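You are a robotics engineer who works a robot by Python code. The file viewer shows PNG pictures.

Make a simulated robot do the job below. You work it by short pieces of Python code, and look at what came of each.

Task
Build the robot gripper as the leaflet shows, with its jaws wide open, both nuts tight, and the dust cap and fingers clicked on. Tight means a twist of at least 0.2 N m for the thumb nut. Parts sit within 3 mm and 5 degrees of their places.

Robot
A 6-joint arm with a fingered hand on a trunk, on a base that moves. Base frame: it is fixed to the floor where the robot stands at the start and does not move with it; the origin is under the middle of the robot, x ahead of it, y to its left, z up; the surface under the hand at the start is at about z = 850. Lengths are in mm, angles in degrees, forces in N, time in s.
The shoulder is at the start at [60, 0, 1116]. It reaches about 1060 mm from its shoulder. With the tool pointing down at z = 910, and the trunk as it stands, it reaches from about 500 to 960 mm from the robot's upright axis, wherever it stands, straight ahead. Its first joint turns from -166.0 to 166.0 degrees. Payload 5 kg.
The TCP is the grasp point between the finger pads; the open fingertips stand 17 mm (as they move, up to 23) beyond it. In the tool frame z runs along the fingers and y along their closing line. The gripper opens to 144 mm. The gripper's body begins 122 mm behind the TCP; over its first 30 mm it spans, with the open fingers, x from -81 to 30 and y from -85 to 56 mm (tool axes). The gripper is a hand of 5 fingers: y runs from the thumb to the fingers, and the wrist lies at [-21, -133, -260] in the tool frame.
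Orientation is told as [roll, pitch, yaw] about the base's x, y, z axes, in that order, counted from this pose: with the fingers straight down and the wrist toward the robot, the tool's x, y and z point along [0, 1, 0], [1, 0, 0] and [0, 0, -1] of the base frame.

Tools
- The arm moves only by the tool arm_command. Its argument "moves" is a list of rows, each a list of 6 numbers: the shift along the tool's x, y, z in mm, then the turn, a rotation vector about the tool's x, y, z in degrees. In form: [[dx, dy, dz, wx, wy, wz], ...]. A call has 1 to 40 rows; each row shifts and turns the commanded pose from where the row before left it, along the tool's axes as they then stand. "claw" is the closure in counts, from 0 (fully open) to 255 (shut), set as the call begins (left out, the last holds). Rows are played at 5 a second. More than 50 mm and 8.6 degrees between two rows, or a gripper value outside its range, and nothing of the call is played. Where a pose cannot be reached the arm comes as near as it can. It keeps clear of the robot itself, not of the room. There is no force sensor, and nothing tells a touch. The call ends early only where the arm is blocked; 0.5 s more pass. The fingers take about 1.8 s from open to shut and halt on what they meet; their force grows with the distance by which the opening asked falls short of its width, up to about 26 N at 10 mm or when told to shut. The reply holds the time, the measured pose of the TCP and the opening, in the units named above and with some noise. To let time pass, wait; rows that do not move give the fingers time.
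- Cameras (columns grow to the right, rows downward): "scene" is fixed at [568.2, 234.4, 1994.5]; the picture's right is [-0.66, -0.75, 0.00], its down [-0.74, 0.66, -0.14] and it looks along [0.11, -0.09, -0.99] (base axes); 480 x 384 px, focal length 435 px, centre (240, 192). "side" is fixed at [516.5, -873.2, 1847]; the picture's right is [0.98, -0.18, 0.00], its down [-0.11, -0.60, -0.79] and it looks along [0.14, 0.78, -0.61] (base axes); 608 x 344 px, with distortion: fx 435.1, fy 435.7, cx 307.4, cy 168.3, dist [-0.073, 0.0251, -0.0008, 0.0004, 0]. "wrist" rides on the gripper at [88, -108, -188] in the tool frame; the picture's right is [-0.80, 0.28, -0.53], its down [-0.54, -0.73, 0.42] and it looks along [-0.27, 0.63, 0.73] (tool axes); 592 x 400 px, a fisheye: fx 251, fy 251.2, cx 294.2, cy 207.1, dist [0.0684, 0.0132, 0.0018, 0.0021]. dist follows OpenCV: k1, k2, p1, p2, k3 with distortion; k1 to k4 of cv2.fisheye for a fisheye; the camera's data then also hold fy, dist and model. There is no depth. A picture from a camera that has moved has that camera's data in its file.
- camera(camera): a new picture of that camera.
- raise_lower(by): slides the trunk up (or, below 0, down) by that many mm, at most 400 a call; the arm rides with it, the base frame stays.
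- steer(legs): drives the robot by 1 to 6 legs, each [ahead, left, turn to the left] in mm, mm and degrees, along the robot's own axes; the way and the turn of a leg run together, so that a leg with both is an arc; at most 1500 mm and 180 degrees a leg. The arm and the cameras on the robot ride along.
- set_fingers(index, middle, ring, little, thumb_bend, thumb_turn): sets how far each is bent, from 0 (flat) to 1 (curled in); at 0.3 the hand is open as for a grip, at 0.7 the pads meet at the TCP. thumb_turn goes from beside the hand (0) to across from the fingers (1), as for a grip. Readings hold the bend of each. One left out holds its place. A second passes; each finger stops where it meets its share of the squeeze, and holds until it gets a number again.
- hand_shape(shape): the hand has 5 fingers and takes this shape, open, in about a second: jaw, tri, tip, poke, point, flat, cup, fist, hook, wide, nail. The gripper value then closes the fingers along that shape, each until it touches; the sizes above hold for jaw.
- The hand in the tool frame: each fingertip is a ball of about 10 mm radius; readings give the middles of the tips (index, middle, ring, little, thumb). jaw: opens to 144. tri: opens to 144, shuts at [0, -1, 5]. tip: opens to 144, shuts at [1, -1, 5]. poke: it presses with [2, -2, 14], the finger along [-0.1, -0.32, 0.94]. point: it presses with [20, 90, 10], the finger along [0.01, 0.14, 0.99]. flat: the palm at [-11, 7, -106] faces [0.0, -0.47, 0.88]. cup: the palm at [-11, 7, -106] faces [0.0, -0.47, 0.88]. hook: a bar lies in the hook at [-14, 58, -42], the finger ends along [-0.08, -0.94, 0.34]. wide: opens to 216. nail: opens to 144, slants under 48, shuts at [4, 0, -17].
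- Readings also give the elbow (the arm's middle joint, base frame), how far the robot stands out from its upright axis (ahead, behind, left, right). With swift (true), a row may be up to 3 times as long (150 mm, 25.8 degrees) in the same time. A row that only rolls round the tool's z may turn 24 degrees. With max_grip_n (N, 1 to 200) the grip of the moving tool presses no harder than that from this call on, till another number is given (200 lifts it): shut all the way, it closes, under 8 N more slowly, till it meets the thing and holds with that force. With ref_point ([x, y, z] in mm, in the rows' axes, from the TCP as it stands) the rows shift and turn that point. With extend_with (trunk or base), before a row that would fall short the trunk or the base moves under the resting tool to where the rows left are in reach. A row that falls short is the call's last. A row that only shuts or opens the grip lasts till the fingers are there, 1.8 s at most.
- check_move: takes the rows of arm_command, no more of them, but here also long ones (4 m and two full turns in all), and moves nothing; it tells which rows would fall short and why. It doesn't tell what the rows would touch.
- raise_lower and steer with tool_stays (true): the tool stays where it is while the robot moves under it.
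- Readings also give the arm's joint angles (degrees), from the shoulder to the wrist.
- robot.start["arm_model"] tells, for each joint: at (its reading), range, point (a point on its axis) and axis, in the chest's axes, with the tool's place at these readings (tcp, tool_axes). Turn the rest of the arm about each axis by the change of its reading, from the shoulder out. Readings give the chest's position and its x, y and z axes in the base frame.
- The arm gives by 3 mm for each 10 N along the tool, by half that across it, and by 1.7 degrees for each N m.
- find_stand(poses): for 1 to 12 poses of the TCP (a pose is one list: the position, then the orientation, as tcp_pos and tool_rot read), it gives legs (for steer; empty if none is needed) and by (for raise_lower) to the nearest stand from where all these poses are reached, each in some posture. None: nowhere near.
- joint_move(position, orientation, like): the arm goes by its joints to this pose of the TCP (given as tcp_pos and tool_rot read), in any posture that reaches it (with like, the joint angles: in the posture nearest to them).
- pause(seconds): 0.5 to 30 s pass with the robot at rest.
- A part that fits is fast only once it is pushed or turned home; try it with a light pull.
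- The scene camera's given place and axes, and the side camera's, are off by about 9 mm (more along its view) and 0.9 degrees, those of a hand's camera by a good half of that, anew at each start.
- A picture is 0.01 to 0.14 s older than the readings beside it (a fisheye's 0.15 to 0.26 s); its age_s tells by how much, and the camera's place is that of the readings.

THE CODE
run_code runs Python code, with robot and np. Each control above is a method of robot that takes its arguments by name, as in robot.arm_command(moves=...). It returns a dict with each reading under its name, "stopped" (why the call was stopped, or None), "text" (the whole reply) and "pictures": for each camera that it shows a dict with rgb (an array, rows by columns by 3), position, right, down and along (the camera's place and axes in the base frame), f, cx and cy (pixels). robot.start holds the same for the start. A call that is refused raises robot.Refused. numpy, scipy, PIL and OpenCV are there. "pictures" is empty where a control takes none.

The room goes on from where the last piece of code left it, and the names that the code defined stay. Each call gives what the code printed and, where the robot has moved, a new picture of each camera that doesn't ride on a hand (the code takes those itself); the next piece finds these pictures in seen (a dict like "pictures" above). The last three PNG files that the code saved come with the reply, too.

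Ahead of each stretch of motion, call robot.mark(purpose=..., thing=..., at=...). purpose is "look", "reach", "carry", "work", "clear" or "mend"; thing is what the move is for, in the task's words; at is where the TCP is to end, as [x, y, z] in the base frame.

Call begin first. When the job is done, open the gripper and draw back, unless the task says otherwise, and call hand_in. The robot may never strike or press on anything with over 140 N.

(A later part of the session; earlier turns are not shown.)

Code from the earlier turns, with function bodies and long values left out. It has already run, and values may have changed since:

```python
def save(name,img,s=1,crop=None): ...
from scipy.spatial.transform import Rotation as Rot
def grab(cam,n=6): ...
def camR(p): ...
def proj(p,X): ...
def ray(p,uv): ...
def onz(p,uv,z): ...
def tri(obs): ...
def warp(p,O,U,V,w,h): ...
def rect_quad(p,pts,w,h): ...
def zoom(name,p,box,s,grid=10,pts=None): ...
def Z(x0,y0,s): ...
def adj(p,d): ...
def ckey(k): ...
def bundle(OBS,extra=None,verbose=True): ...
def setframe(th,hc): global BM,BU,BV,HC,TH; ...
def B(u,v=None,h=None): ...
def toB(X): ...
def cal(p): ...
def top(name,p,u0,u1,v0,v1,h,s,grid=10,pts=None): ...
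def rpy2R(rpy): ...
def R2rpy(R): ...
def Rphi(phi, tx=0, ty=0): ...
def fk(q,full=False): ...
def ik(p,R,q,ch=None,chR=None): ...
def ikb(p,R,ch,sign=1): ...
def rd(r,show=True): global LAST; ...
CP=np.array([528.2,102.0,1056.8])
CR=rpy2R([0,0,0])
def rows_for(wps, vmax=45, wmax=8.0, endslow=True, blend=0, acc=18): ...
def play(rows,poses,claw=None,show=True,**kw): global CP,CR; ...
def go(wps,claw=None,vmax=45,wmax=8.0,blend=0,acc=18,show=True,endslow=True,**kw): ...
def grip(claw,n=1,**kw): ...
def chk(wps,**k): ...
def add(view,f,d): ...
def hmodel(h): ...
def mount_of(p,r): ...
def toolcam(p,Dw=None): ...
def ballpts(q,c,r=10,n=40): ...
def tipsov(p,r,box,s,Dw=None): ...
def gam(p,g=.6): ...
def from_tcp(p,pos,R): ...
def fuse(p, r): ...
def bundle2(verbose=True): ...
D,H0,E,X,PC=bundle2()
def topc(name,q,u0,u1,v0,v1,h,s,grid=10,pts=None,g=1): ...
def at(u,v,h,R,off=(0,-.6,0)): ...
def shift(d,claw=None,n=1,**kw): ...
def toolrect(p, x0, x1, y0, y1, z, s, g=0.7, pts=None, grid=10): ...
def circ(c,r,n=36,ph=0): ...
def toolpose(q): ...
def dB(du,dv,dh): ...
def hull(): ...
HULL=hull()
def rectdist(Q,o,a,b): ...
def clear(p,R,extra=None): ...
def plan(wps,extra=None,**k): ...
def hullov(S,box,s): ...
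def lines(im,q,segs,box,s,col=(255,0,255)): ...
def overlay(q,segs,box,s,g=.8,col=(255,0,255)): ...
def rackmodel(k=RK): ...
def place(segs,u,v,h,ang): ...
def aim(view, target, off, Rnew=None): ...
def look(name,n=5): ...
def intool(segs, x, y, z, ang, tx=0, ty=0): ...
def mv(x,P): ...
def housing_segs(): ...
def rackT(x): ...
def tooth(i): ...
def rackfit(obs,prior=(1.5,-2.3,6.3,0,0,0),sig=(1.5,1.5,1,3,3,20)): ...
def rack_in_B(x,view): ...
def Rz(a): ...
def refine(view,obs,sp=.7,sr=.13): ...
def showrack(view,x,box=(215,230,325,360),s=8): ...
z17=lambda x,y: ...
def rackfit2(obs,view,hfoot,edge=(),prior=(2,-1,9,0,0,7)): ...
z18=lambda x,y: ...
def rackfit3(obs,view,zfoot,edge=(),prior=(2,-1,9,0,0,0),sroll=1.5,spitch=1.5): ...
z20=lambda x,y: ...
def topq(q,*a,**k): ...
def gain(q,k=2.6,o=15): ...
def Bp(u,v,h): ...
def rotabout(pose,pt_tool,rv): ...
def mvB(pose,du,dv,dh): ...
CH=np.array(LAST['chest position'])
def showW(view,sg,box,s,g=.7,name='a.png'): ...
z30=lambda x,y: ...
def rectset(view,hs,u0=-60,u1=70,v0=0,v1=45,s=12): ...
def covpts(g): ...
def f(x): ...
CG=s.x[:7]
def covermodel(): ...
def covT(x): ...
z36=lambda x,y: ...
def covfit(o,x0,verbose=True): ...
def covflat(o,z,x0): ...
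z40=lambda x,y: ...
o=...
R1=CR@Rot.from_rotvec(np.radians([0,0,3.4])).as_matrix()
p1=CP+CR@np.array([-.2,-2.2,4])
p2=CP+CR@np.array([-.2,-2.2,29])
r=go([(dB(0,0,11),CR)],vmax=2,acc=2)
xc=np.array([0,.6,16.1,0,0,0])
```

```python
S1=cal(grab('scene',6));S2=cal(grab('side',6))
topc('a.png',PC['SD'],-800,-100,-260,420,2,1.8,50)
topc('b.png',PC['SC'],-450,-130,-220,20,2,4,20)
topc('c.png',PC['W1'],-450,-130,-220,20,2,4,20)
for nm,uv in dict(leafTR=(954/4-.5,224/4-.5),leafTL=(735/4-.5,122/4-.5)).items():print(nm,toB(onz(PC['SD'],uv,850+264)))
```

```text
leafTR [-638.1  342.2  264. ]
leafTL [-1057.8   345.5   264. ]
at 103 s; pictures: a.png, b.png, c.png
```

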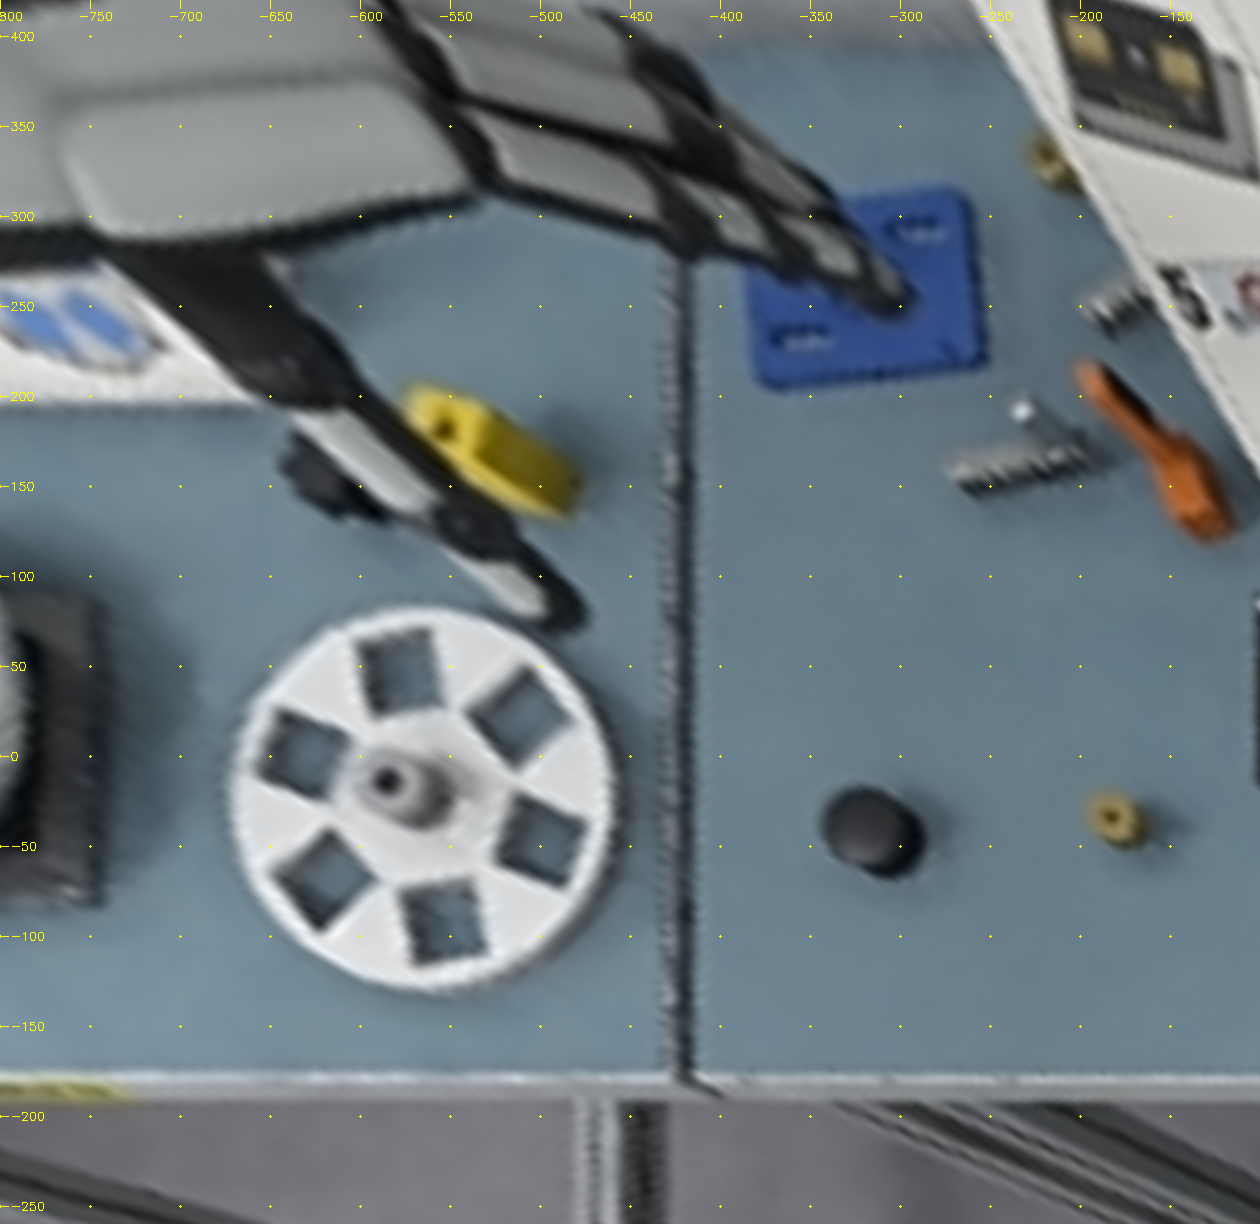

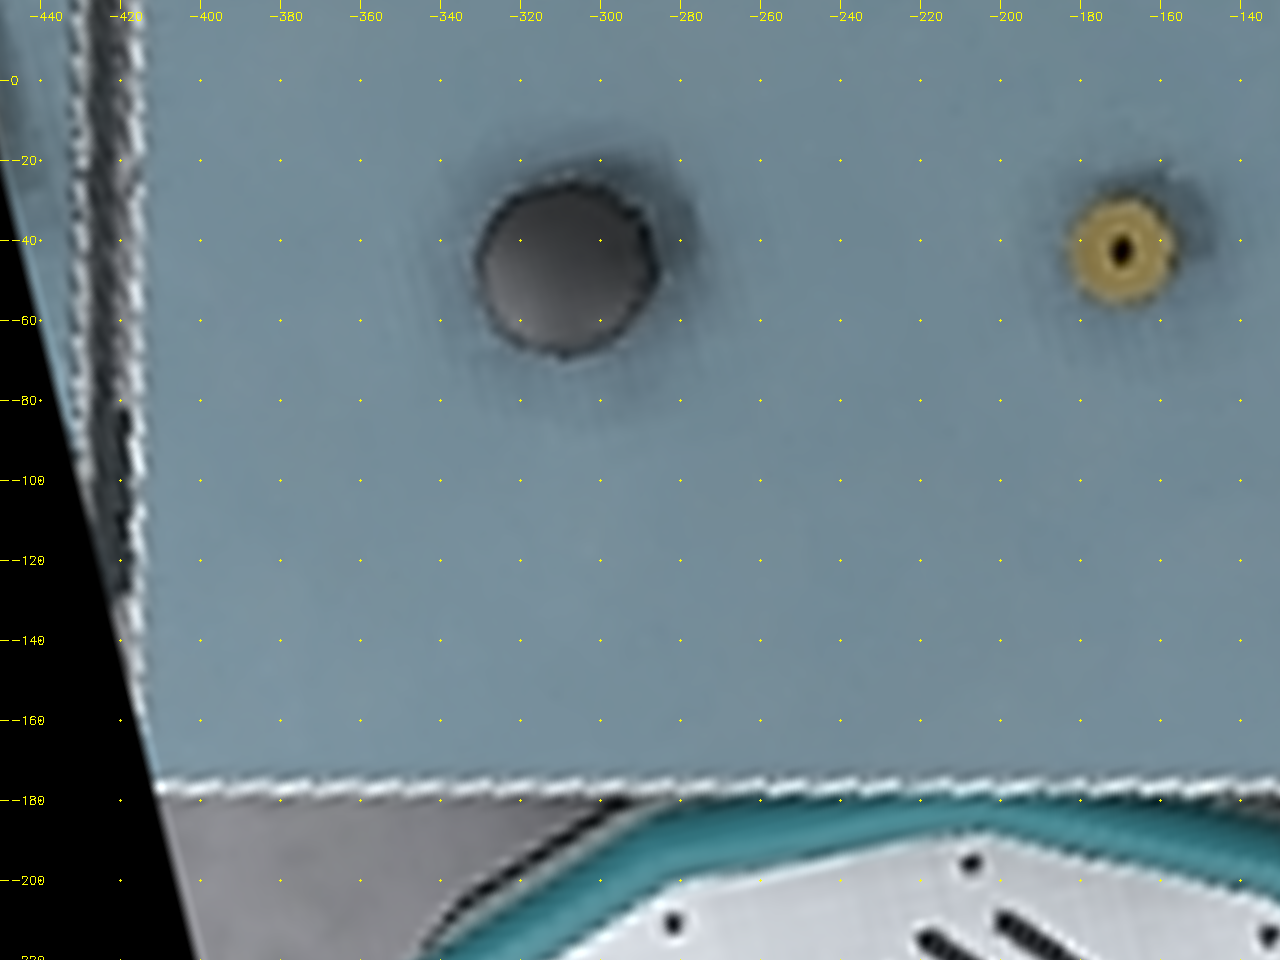

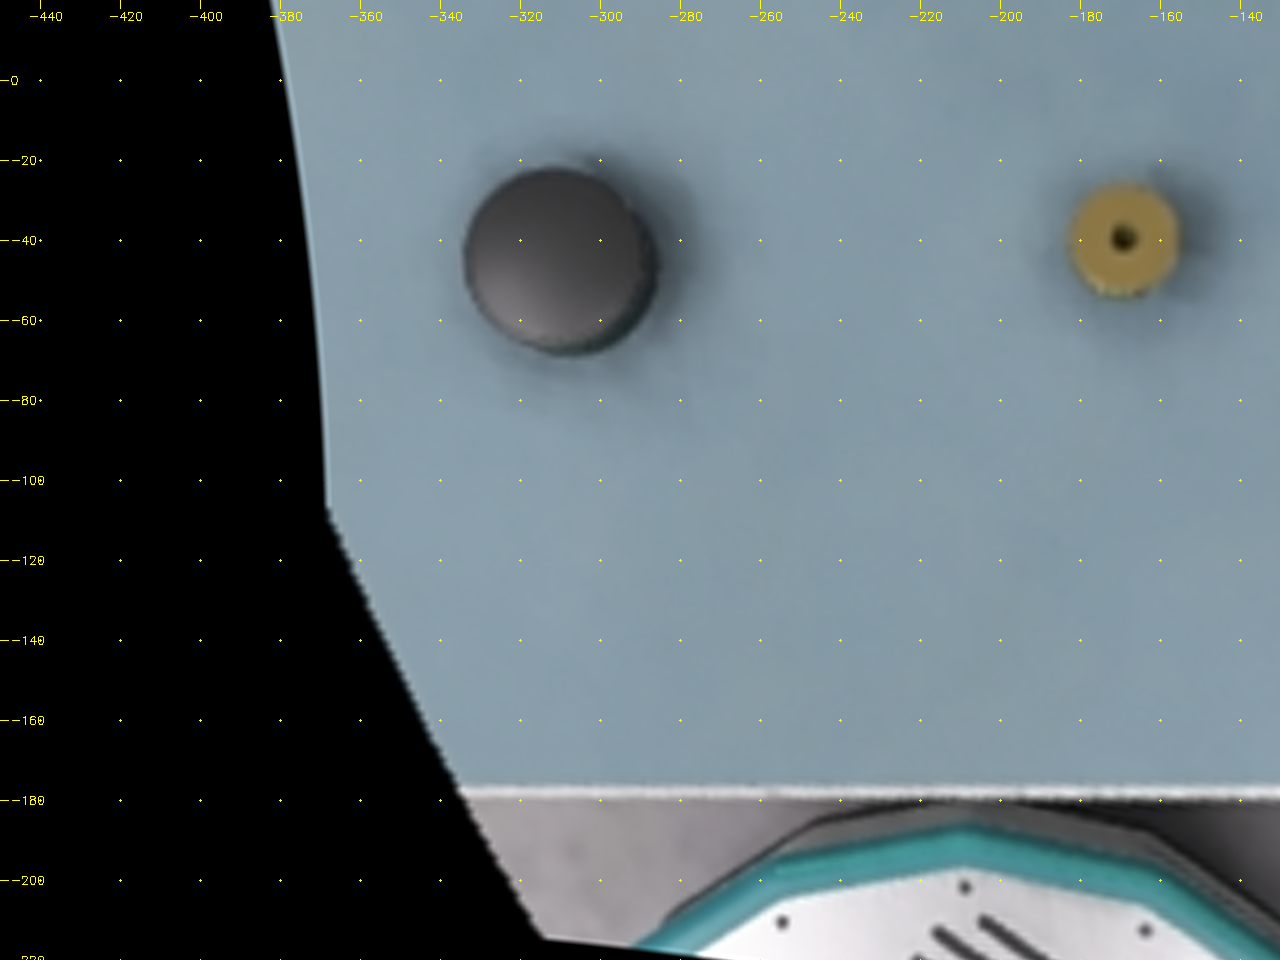

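```python
import inspect
print(toB(CP), LAST.keys())
```

```text
[-322.7  255.8   27.5] dict_keys(['stopped', 'text', 'time', 'tcp_pos', 'tool_rot', 'gripper_width', 'shape', 'bend', 'fingertips', 'joint angles', 'elbow', "joints allow a turn about the tool's z of", 'trunk travel left (down, up)', 'robot x, y, heading', 'stands out', 'chest position', 'chest axes', 'pictures'])
at 103 s; pictures: none, as the robot has not moved
```

```python
q=look('W44',5)
sc=grab('scene',6); sd=grab('side',6)
zoom('a.png',gam(q,.8),(0,0,592,400),2,50)
zoom('b.png',sc,(0,0,480,384),2.5,50)
zoom('c.png',sd,(0,0,608,344),2,50)
print(LAST['text'])
```

```text
time: 103.3
tcp_pos: [652.4, 535.0, 877.7]
tool_rot: [0.1, -0.1, 40.0]
gripper_width: 26.6
shape: tri
bend: [0.64, 0.63, 1.0, 1.0, 0.64, 1.0]
fingertips: [[11.5, 21.1, 5.3], [-12.0, 23.9, 4.9], [-36.3, -6.7, -92.1], [-51.4, -8.8, -100.1], [-0.4, -18.3, 3.0]]
joint angles: [-40.6, 40.3, 0.0, 67.9, -10.8, 40.0, -9.4]
elbow: [257.2, 166.0, 1230.7]
joints allow a turn about the tool's z of: [70.0, -50.0]
trunk travel left (down, up): [-395.0, 195.0]
robot x, y, heading: [-1.0, 0.6, -0.2]
stands out: [734.0, 319.0, 595.0, 319.0]
chest position: [1.8, 2.3, 986.4]
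chest axes: [[1.0, 0.0, -0.001], [0.0, 1.0, -0.0017], [0.001, 0.0017, 1.0]]
at 103 s; pictures: a.png, b.png, c.png
```

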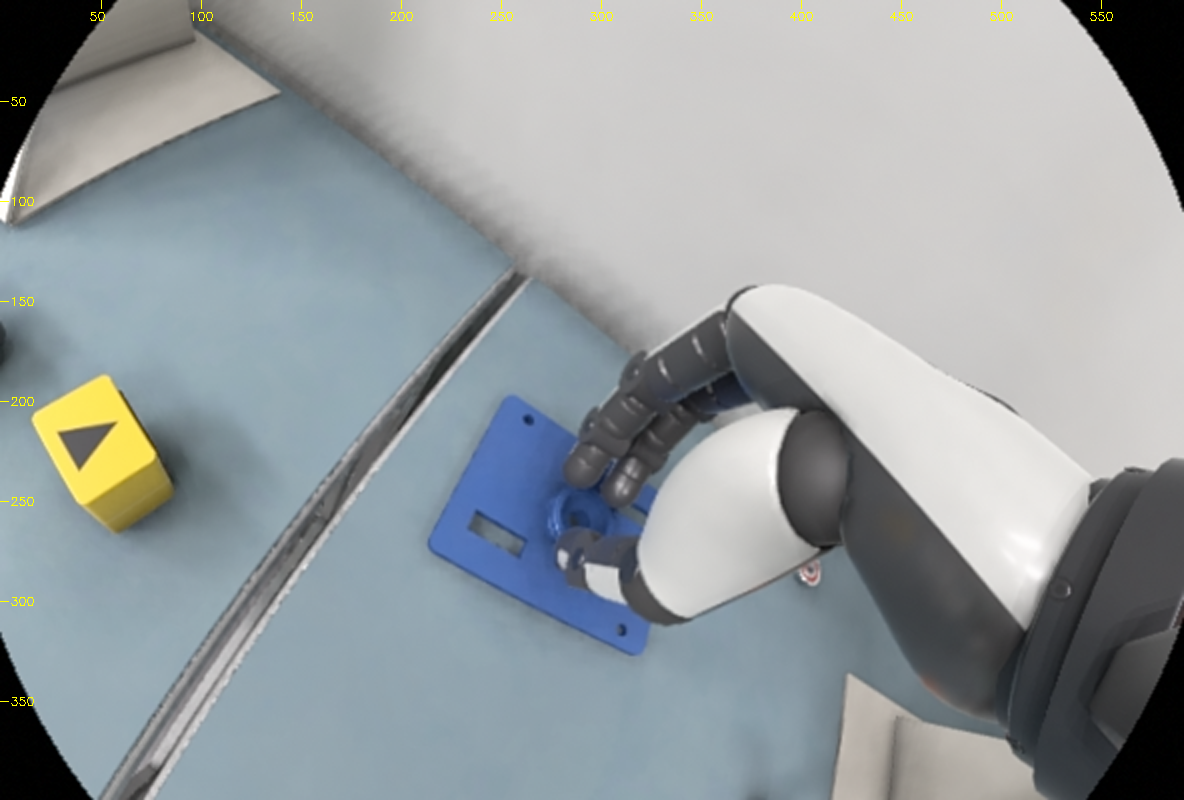

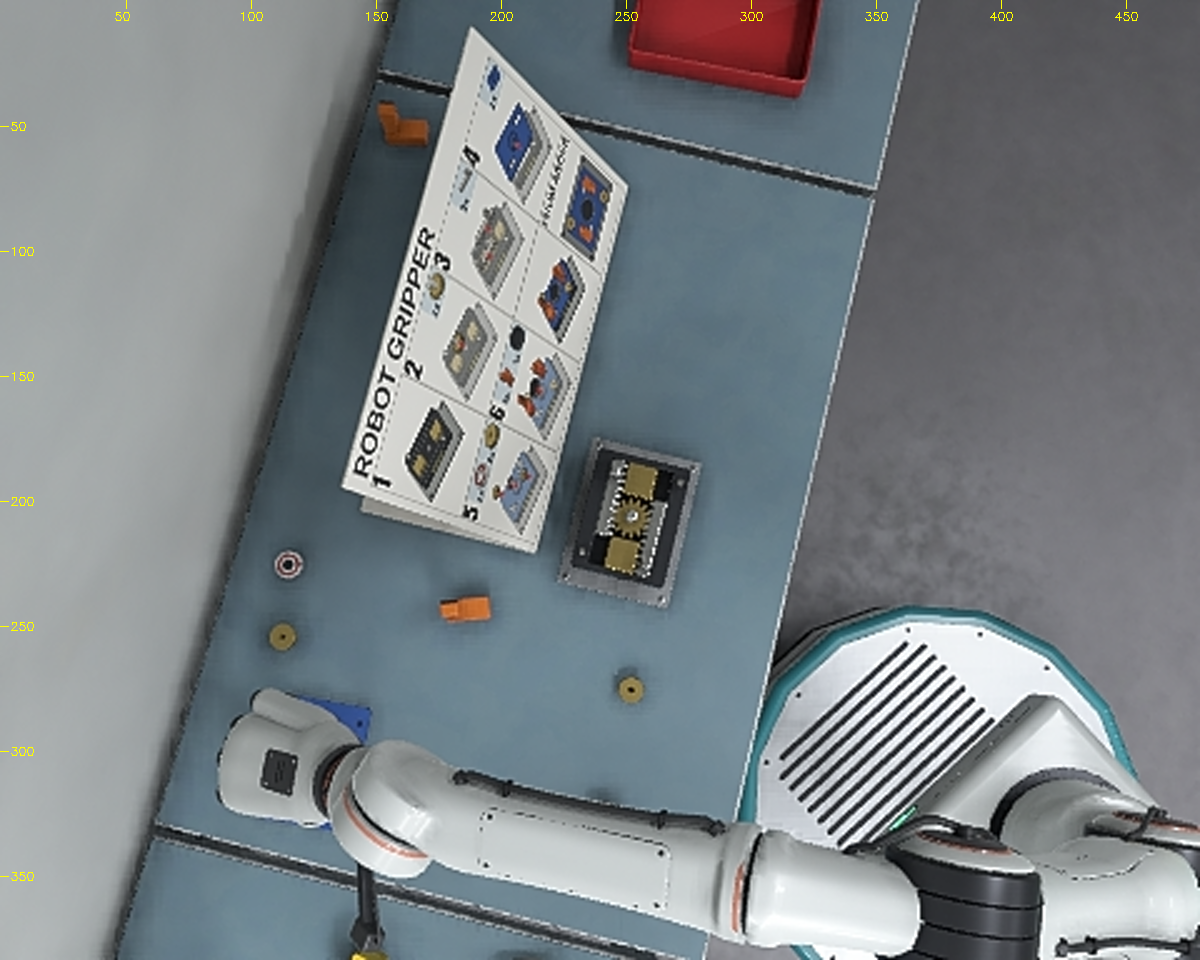

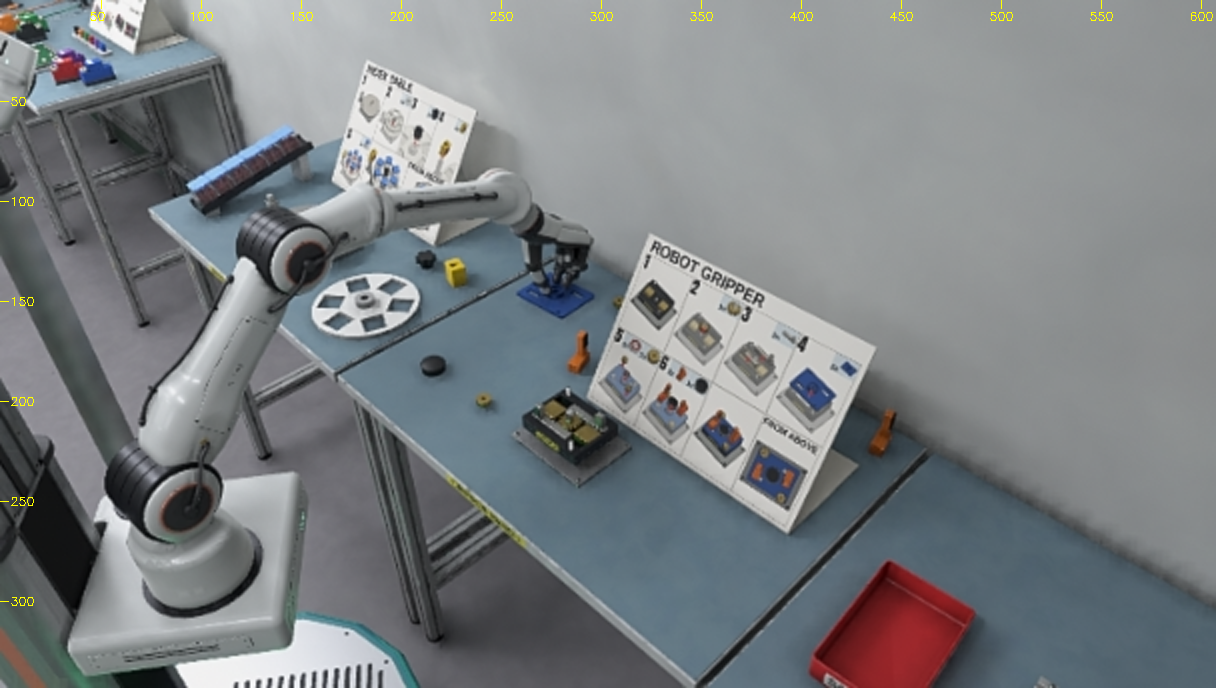

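```python
topc('a.png',PC['SC'],-520,-150,-240,330,1.6,2.0,50)
wps=[(B(-323,256,22),Rphi(5)),(B(-335,170,22),Rphi(-45)),(B(-372,85,22),Rphi(-90))]
rows,poses=plan(wps,blend=15)
wps2=wps+[(B(-384,40,22),Rphi(-90)),(B(-384,-135,22),Rphi(-90)),(B(-375,-167,22),Rphi(-90)),(B(-375,-167,45),Rphi(-90)),(B(-375,-203,45),Rphi(-90)),(B(-375,-203,8),Rphi(-90))]
rows,poses=plan(wps2,blend=5)
print(CH)
for w in wps2:
    print(toB(w[0]), ikb(w[0],w[1],CH))
```

```text
14 rows; leaflet 186 at row 5 [-60.  34. -98.] wall 87 at row 0 [-14.  46. -45.]
   every row is in reach
fingertips at the last pose, as now bent (base frame): [[506.0, 466.0, 866.0], [488.0, 450.0, 866.0], [451.0, 461.0, 963.0], [437.0, 453.0, 971.0], [474.0, 491.0, 868.0]]
22 rows; leaflet 186 at row 5 [-60.  34. -98.] wall 87 at row 0 [-14.  46. -45.]
   every row is in reach
fingertips at the last pose, as now bent (base frame): [[268.0, 303.0, 852.0], [250.0, 287.0, 852.0], [213.0, 299.0, 949.0], [199.0, 290.0, 957.0], [236.0, 328.0, 854.0]]
[  1.1   0.4 987. ]
[-323.  256.   22.] (array([-40.8,  41.3,  67.5, -11.2,  39.7,  -8.8]), np.float64(5.260463224765158e-13))
[-335.  170.   22.] (array([-52.8,  34.6,  78.4, -58.2,  65.2,  65.2]), np.float64(1.6555554328748202e-13))
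[-372.   85.   22.] (array([-60.2,  41.1,  67.9, -67.6, 108.2,  86.6]), np.float64(2.9145620921641845e-13))
[-384.   40.   22.] (array([-63. ,  34.9,  78. , -65.5, 105.5,  92.1]), np.float64(1.0237692104648689e-12))
[-384. -135.   22.] (array([-72.8,  12.6, 110.6, -59.1,  99.4, 107.7]), np.float64(1.1262186236446488e-11))
[-375. -167.   22.] (array([-74.4,   8.2, 116.3, -58.2,  98.8, 109.8]), np.float64(1.5778879969821974e-12))
[-375. -167.   45.] (array([-74.4,   6.5, 114.8, -59.8, 102.6, 106.5]), np.float64(3.945315102274056e-12))
[-375. -203.   45.] (array([-77.5,   2.4, 119.6, -58.7, 103.3, 108.9]), np.float64(6.771878422222693e-12))
[-375. -203.    8.] (array([-77.5,   5.4, 121.9, -56.1,  96.9, 114.2]), np.float64(2.1074605027995576e-13))
at 103 s; pictures: scene, side, a.png
```

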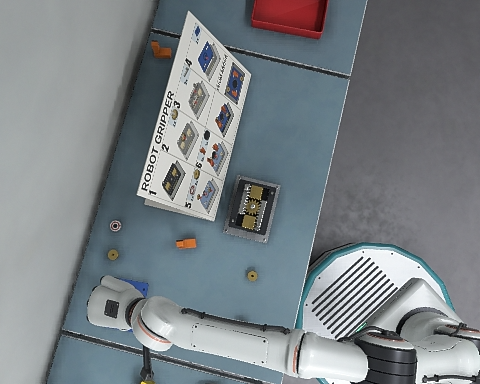

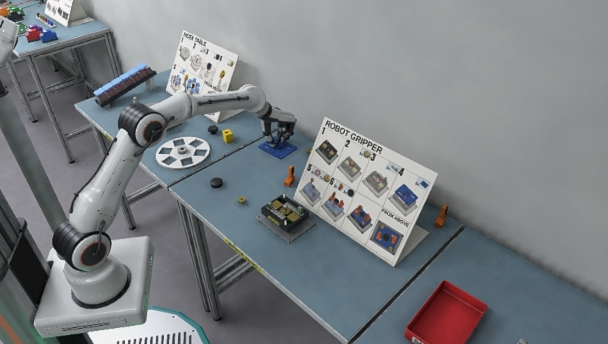

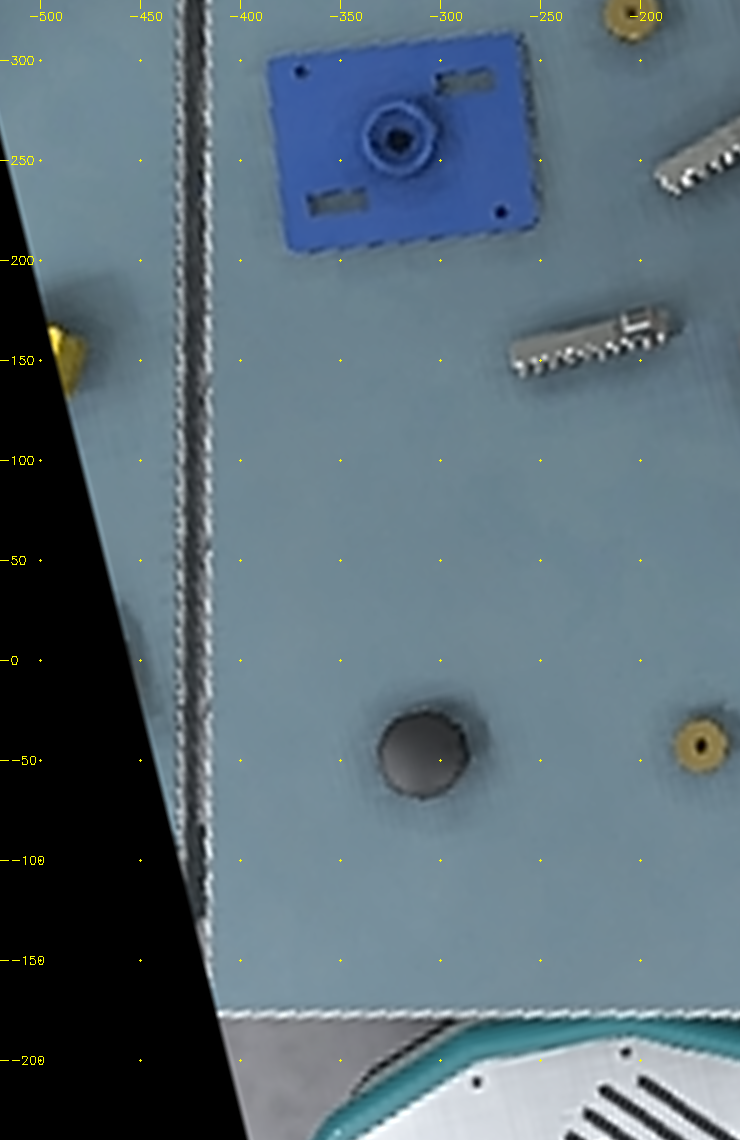

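```python
robot.mark(purpose='mend',thing='cover',at=B(-372,85,22).tolist())
p1=B(-323,255.2,22.0)
d=CR.T@(p1-CP)
rows=[[0]*6,[float(x) for x in np.r_[d,0,0,0]]]
r=play(rows,[(CP,CR),(p1,CR)],claw=170,max_grip_n=8)
print(r['fingertips'])
r=grip(255,1,max_grip_n=8)
print(r['fingertips'])
```

```text
t 104.8 B [-321.3  254.    22.5] phi 5.0 rp [0.1, 0.0] w 48.4 q [-40.6, 40.5, 0.0, 68.5, -10.6, 39.2, -9.2] stop None
   err(B) meas-cmd [ 1.7 -1.2  0.5] rot(tool) [ 0.   0.1 -0.2]
[[11.8, 34.1, 4.8], [-12.9, 34.3, 5.5], [-35.3, -9.4, -78.3], [-52.0, -12.5, -88.7], [0.1, -35.2, 3.7]]
t 105.5 B [-320.9  255.5   22.3] phi 5.0 rp [0.0, 0.0] w 36.1 q [-40.6, 40.6, 0.0, 68.2, -10.6, 39.4, -9.3] stop None
   err(B) meas-cmd [2.1 0.3 0.3] rot(tool) [ 0.   0.  -0.2]
   tips [11.6, 27.7, 5.2] [0.6, -29.6, 4.0] bend [0.6, 0.61, 0.95, 0.96, 0.59, 1.0]
[[11.6, 27.7, 5.2], [-13.4, 25.5, 6.0], [-35.3, -9.4, -78.3], [-51.1, -11.9, -87.3], [0.6, -29.6, 4.0]]
at 106 s; pictures: scene, side
```

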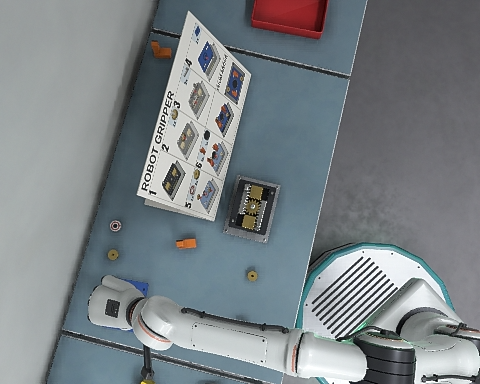

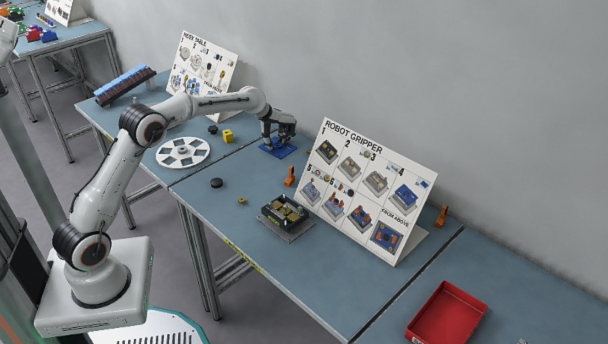

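```python
wps=[(B(-335,170,21.6),Rphi(-45)),(B(-370,80,21.6),Rphi(-93))]
rows,poses=plan(wps,blend=15,vmax=22,wmax=7.5,acc=8)
r=play(rows,poses)
print(r['fingertips'])
q=look('W45',4)
zoom('a.png',gam(q,.8),(0,0,592,400),2,50)
topc('b.png',q,-470,-270,-90,170,5.7,4,20)
```

```text
15 rows; leaflet 186 at row 5 [-60.  34. -98.] wall 89 at row 0 [-14.  46. -45.]
   every row is in reach
fingertips at the last pose, as now bent (base frame): [[506.0, 454.0, 866.0], [484.0, 443.0, 865.0], [446.0, 462.0, 950.0], [432.0, 455.0, 959.0], [465.0, 497.0, 867.0]]
t 109.0 B [-368.9   80.    22.8] phi -93.0 rp [0.1, 0.2] w 28.9 q [-59.9, 40.4, 0.0, 68.5, -67.6, 109.8, 88.0] stop None
   err(B) meas-cmd [ 1.1 -0.   1.2] rot(tool) [ 0.2  0.1 -0. ]
[[11.5, 26.0, 6.0], [-11.4, 28.7, 5.5], [-35.0, -5.5, -93.4], [-52.6, -8.1, -100.7], [0.3, -20.4, 4.7]]
at 109 s; pictures: scene, side, a.png, b.png
```

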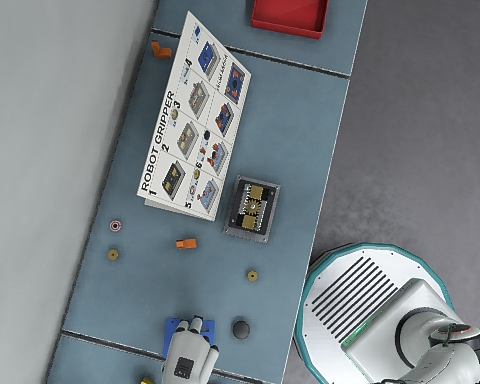

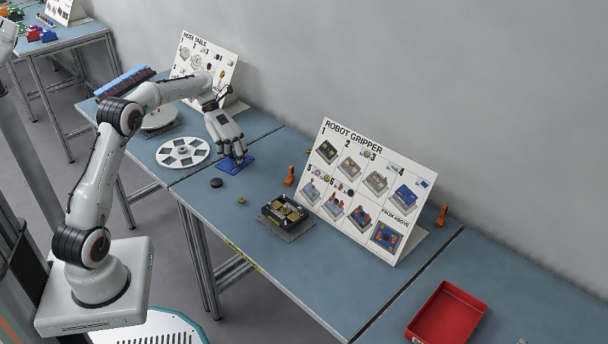

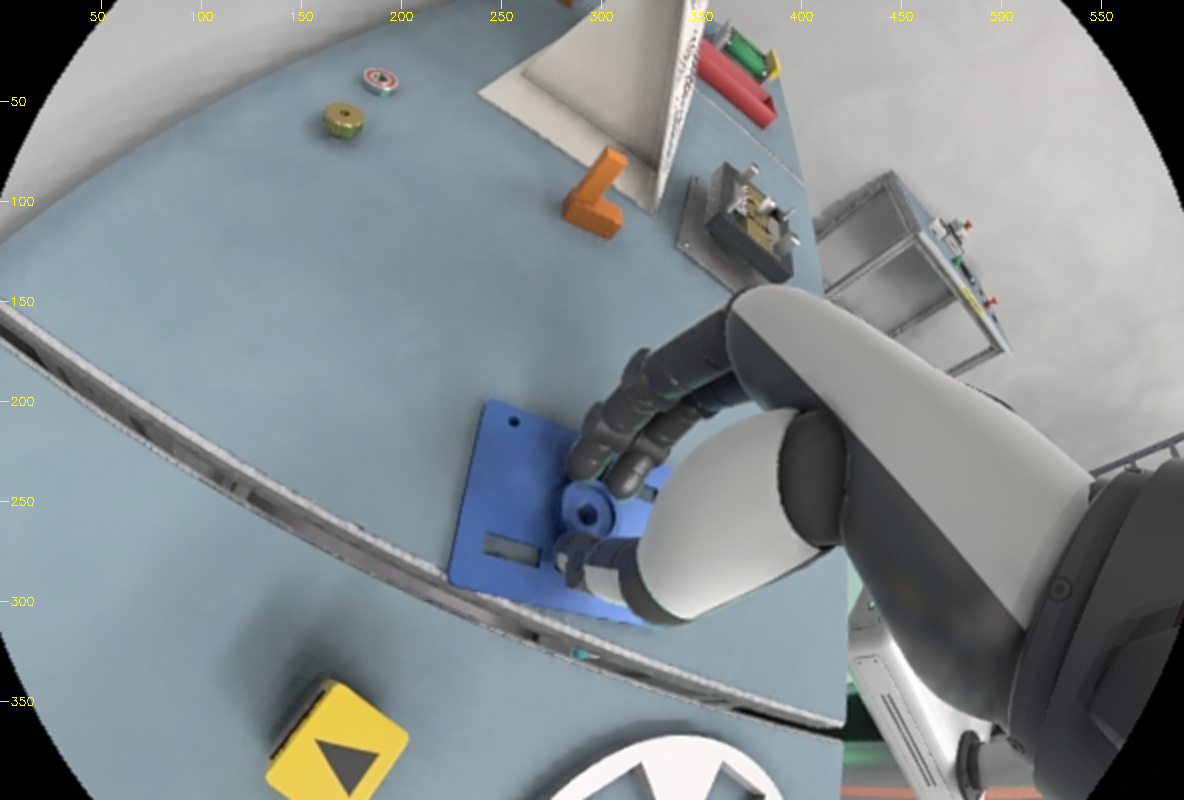

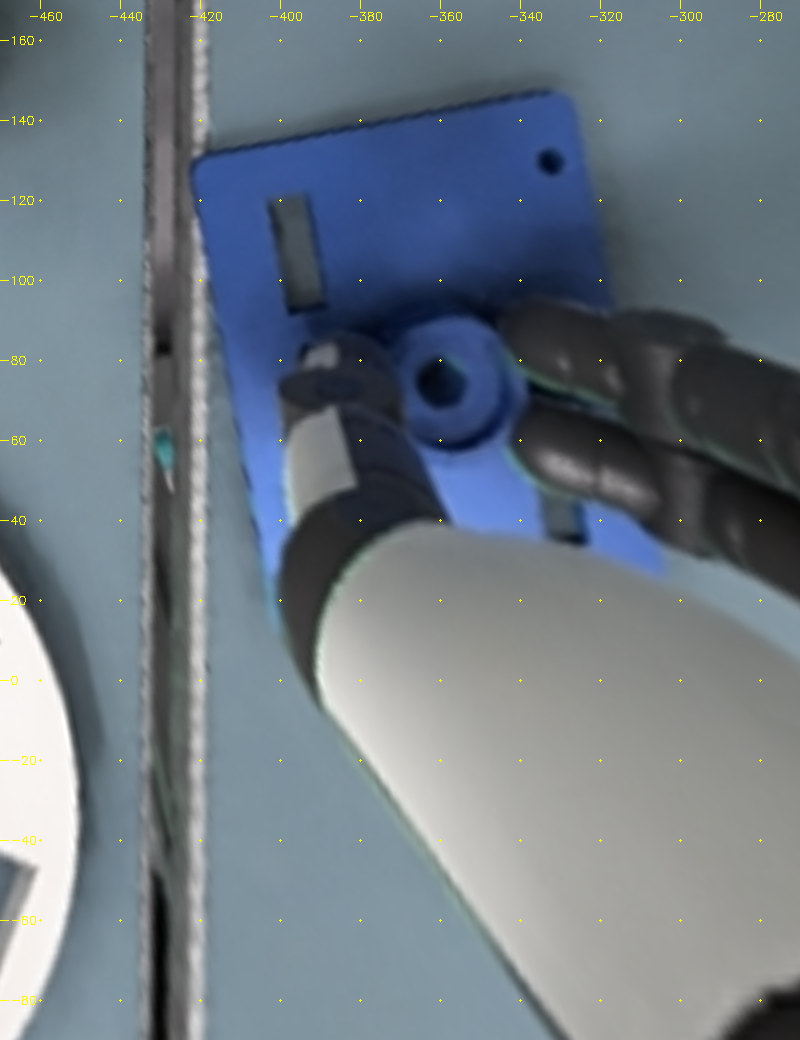

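```python
sc=grab('scene',6)
qs=dict(PC['SC']);qs['rgb']=sc['rgb']
topc('a.png',qs,-470,-260,-110,170,5.7,4,20)
print(covpts(CG))
zoom('b.png',gam(PC['W45'],.8),(210,180,350,325),7,10)
```

```text
{'covLB': (np.float64(-45.92419659884312), np.float64(39.710108415951154), 0), 'covRF': (np.float64(45.92419659884312), np.float64(-39.710108415951154), 0), 'sl1': (np.float64(49.69026772036215), np.float64(31.880627767509708), 0), 'sl2': (np.float64(49.69026772036215), np.float64(21.1360833225648), 0), 'sl3': (np.float64(20.03992249194189), np.float64(21.1360833225648), 0), 'sl4': (np.float64(20.03992249194189), np.float64(31.880627767509708), 0), 'sl5': (np.float64(-20.03992249194189), np.float64(-21.1360833225648), 0), 'sl6': (np.float64(-20.03992249194189), np.float64(-31.880627767509708), 0), 'sl7': (np.float64(-49.69026772036215), np.float64(-31.880627767509708), 0), 'sl8': (np.float64(-49.69026772036215), np.float64(-21.1360833225648), 0), 'boss': (0, 0, np.float64(9.02316017773903))}
at 109 s; pictures: a.png, b.png
```

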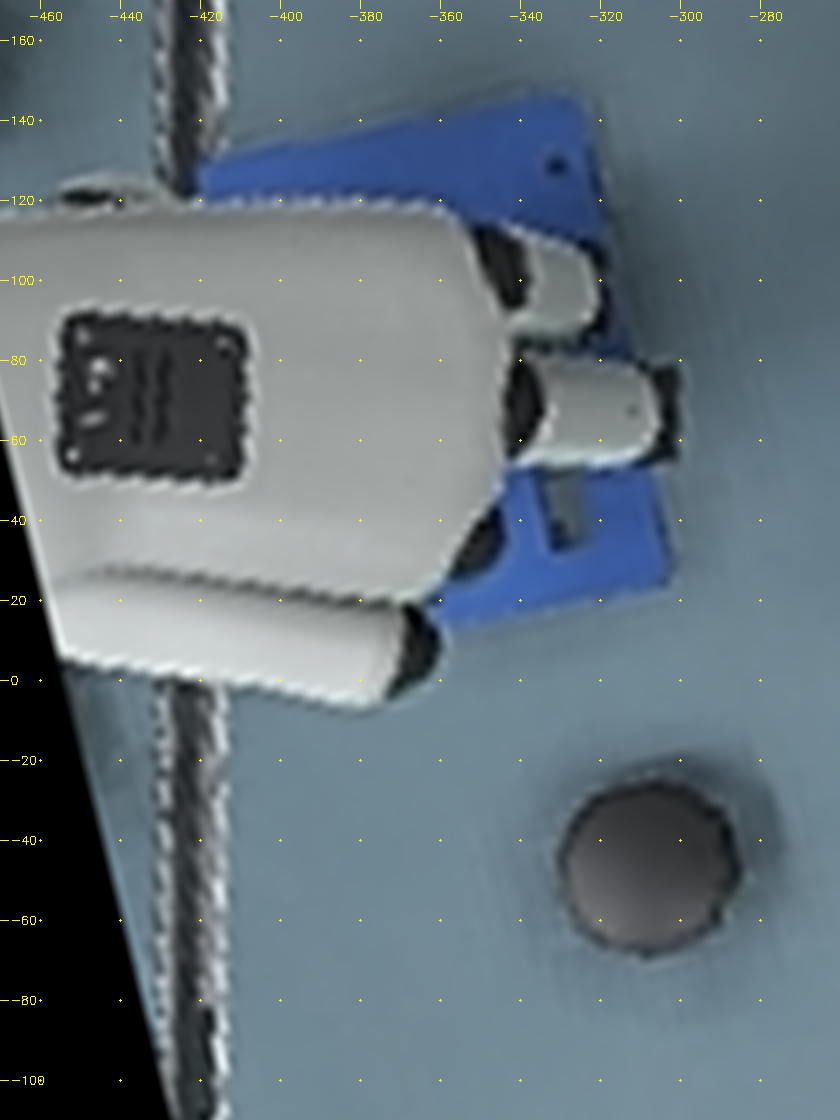

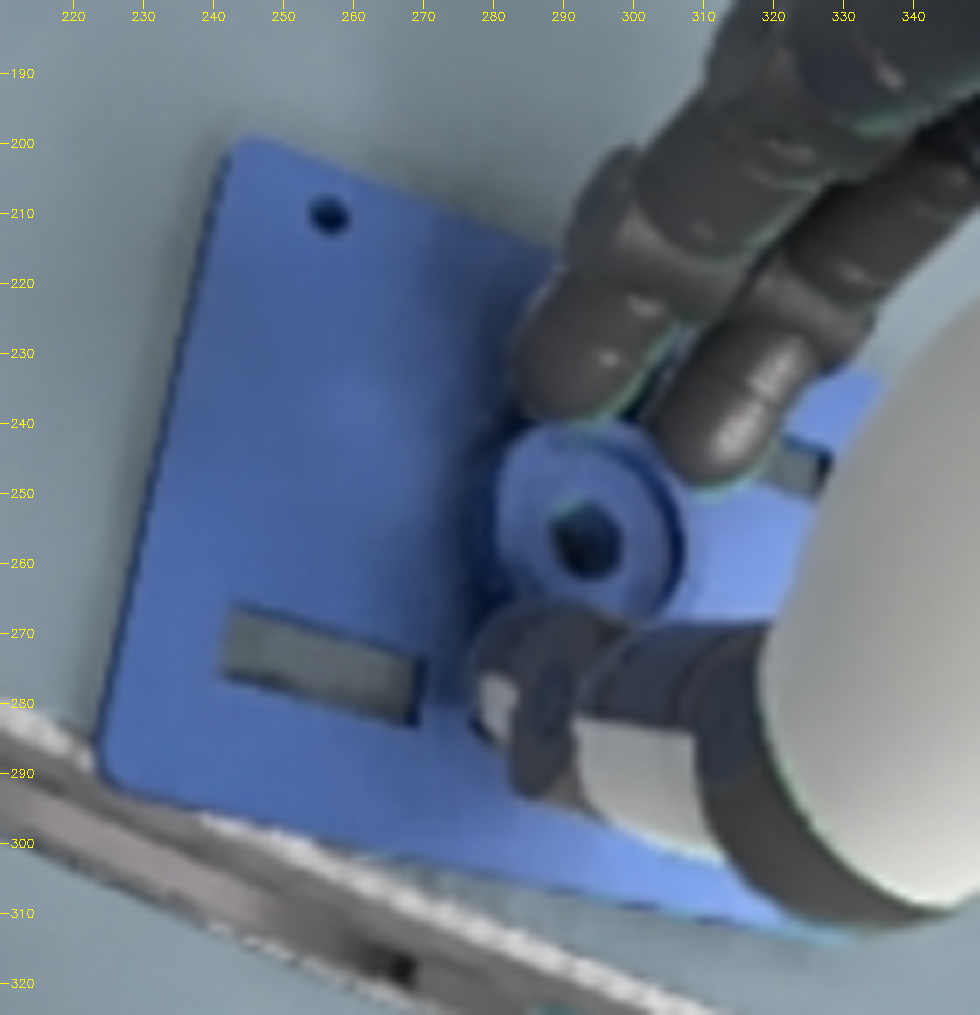

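```python
sd=grab('side',5);qd=dict(PC['SD']);qd['rgb']=sd['rgb']
zoom('a.png',qd,(145,95,255,195),8,10)
zoom('b.png',PC['W45'],(250,340,430,400),6,10)
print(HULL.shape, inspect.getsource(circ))
```

```text
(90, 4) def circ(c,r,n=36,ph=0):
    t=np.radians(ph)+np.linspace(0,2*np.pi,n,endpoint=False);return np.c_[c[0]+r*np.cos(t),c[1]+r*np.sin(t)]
at 109 s; pictures: a.png, b.png
```

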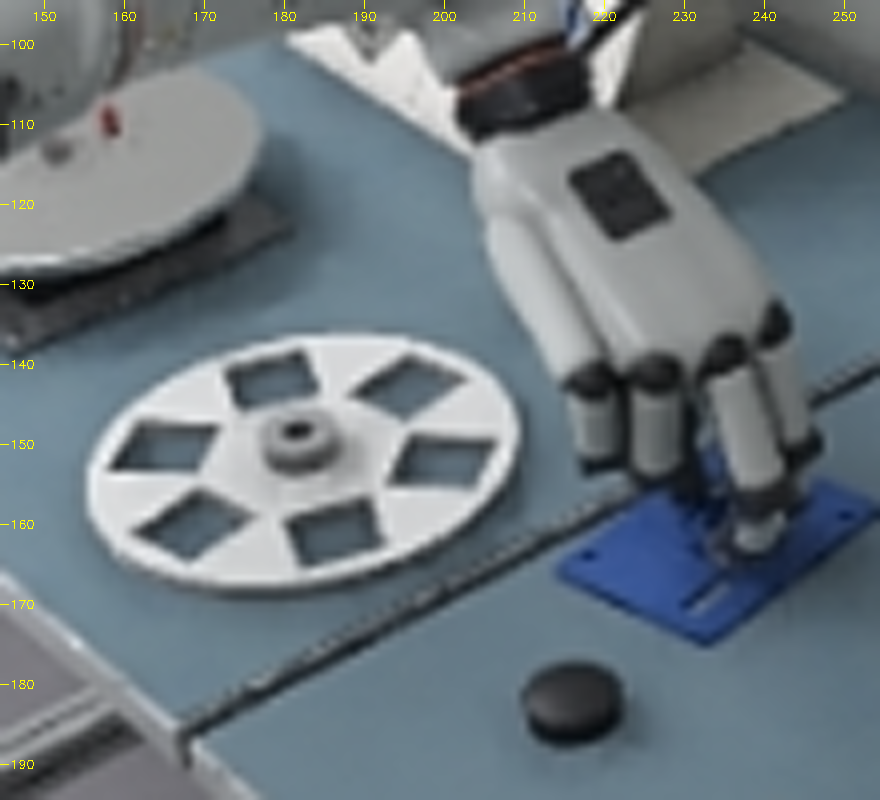

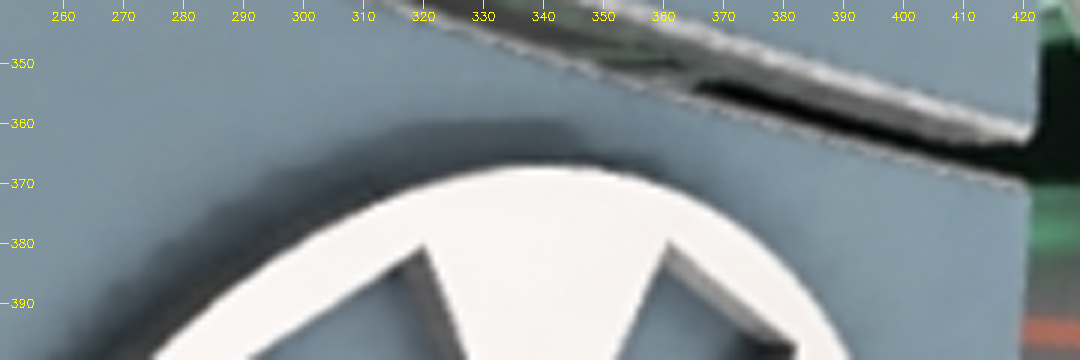

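```python
print(toB(onz(PC['W45'],(421,361),851.6)),toB(onz(PC['W45'],(423,335),851.6)))
robot.mark(purpose='mend',thing='cover',at=B(-385,-150,22).tolist())
wps=[(B(-390,52,21.4),Rphi(-105)),(B(-390,-130,21.4),Rphi(-105)),(B(-386,-150,21.4),Rphi(-105))]
rows,poses=plan(wps,blend=4,vmax=22,wmax=7,acc=8)
r=play(rows,poses)
print(r['fingertips'])
q=look('W46',4)
zoom('a.png',gam(q,.8),(0,0,592,400),2,50)
topc('b.png',q,-470,-270,-240,-20,5.7,4,20)
sd=grab('side',5);qd=dict(PC['SD']);qd['rgb']=sd['rgb']
zoom('c.png',qd,(135,125,245,225),8,10)
```

```text
[-419.1 -173.4    1.6] [-379.4 -176.     1.6]
13 rows; leaflet 261 at row 0 [  8.  45. -40.] wall 189 at row 0 [ 100. -135. -215.]
   every row is in reach
fingertips at the last pose, as now bent (base frame): [[304.0, 332.0, 864.0], [282.0, 321.0, 864.0], [249.0, 346.0, 963.0], [231.0, 342.0, 971.0], [277.0, 371.0, 866.0]]
t 112.0 B [-383.8 -150.8   22.9] phi -104.8 rp [0.2, 0.0] w 28.7 q [-71.5, 14.3, 0.0, 107.9, -56.1, 106.7, 114.3] stop None
   err(B) meas-cmd [ 2.2 -0.8  1.5] rot(tool) [ 0.   0.2 -0.2]
[[12.6, 25.6, 6.7], [-11.4, 28.7, 5.5], [-35.0, -5.5, -93.4], [-52.6, -8.1, -100.7], [0.3, -20.4, 4.7]]
at 112 s; pictures: scene, side, a.png, b.png, c.png
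```

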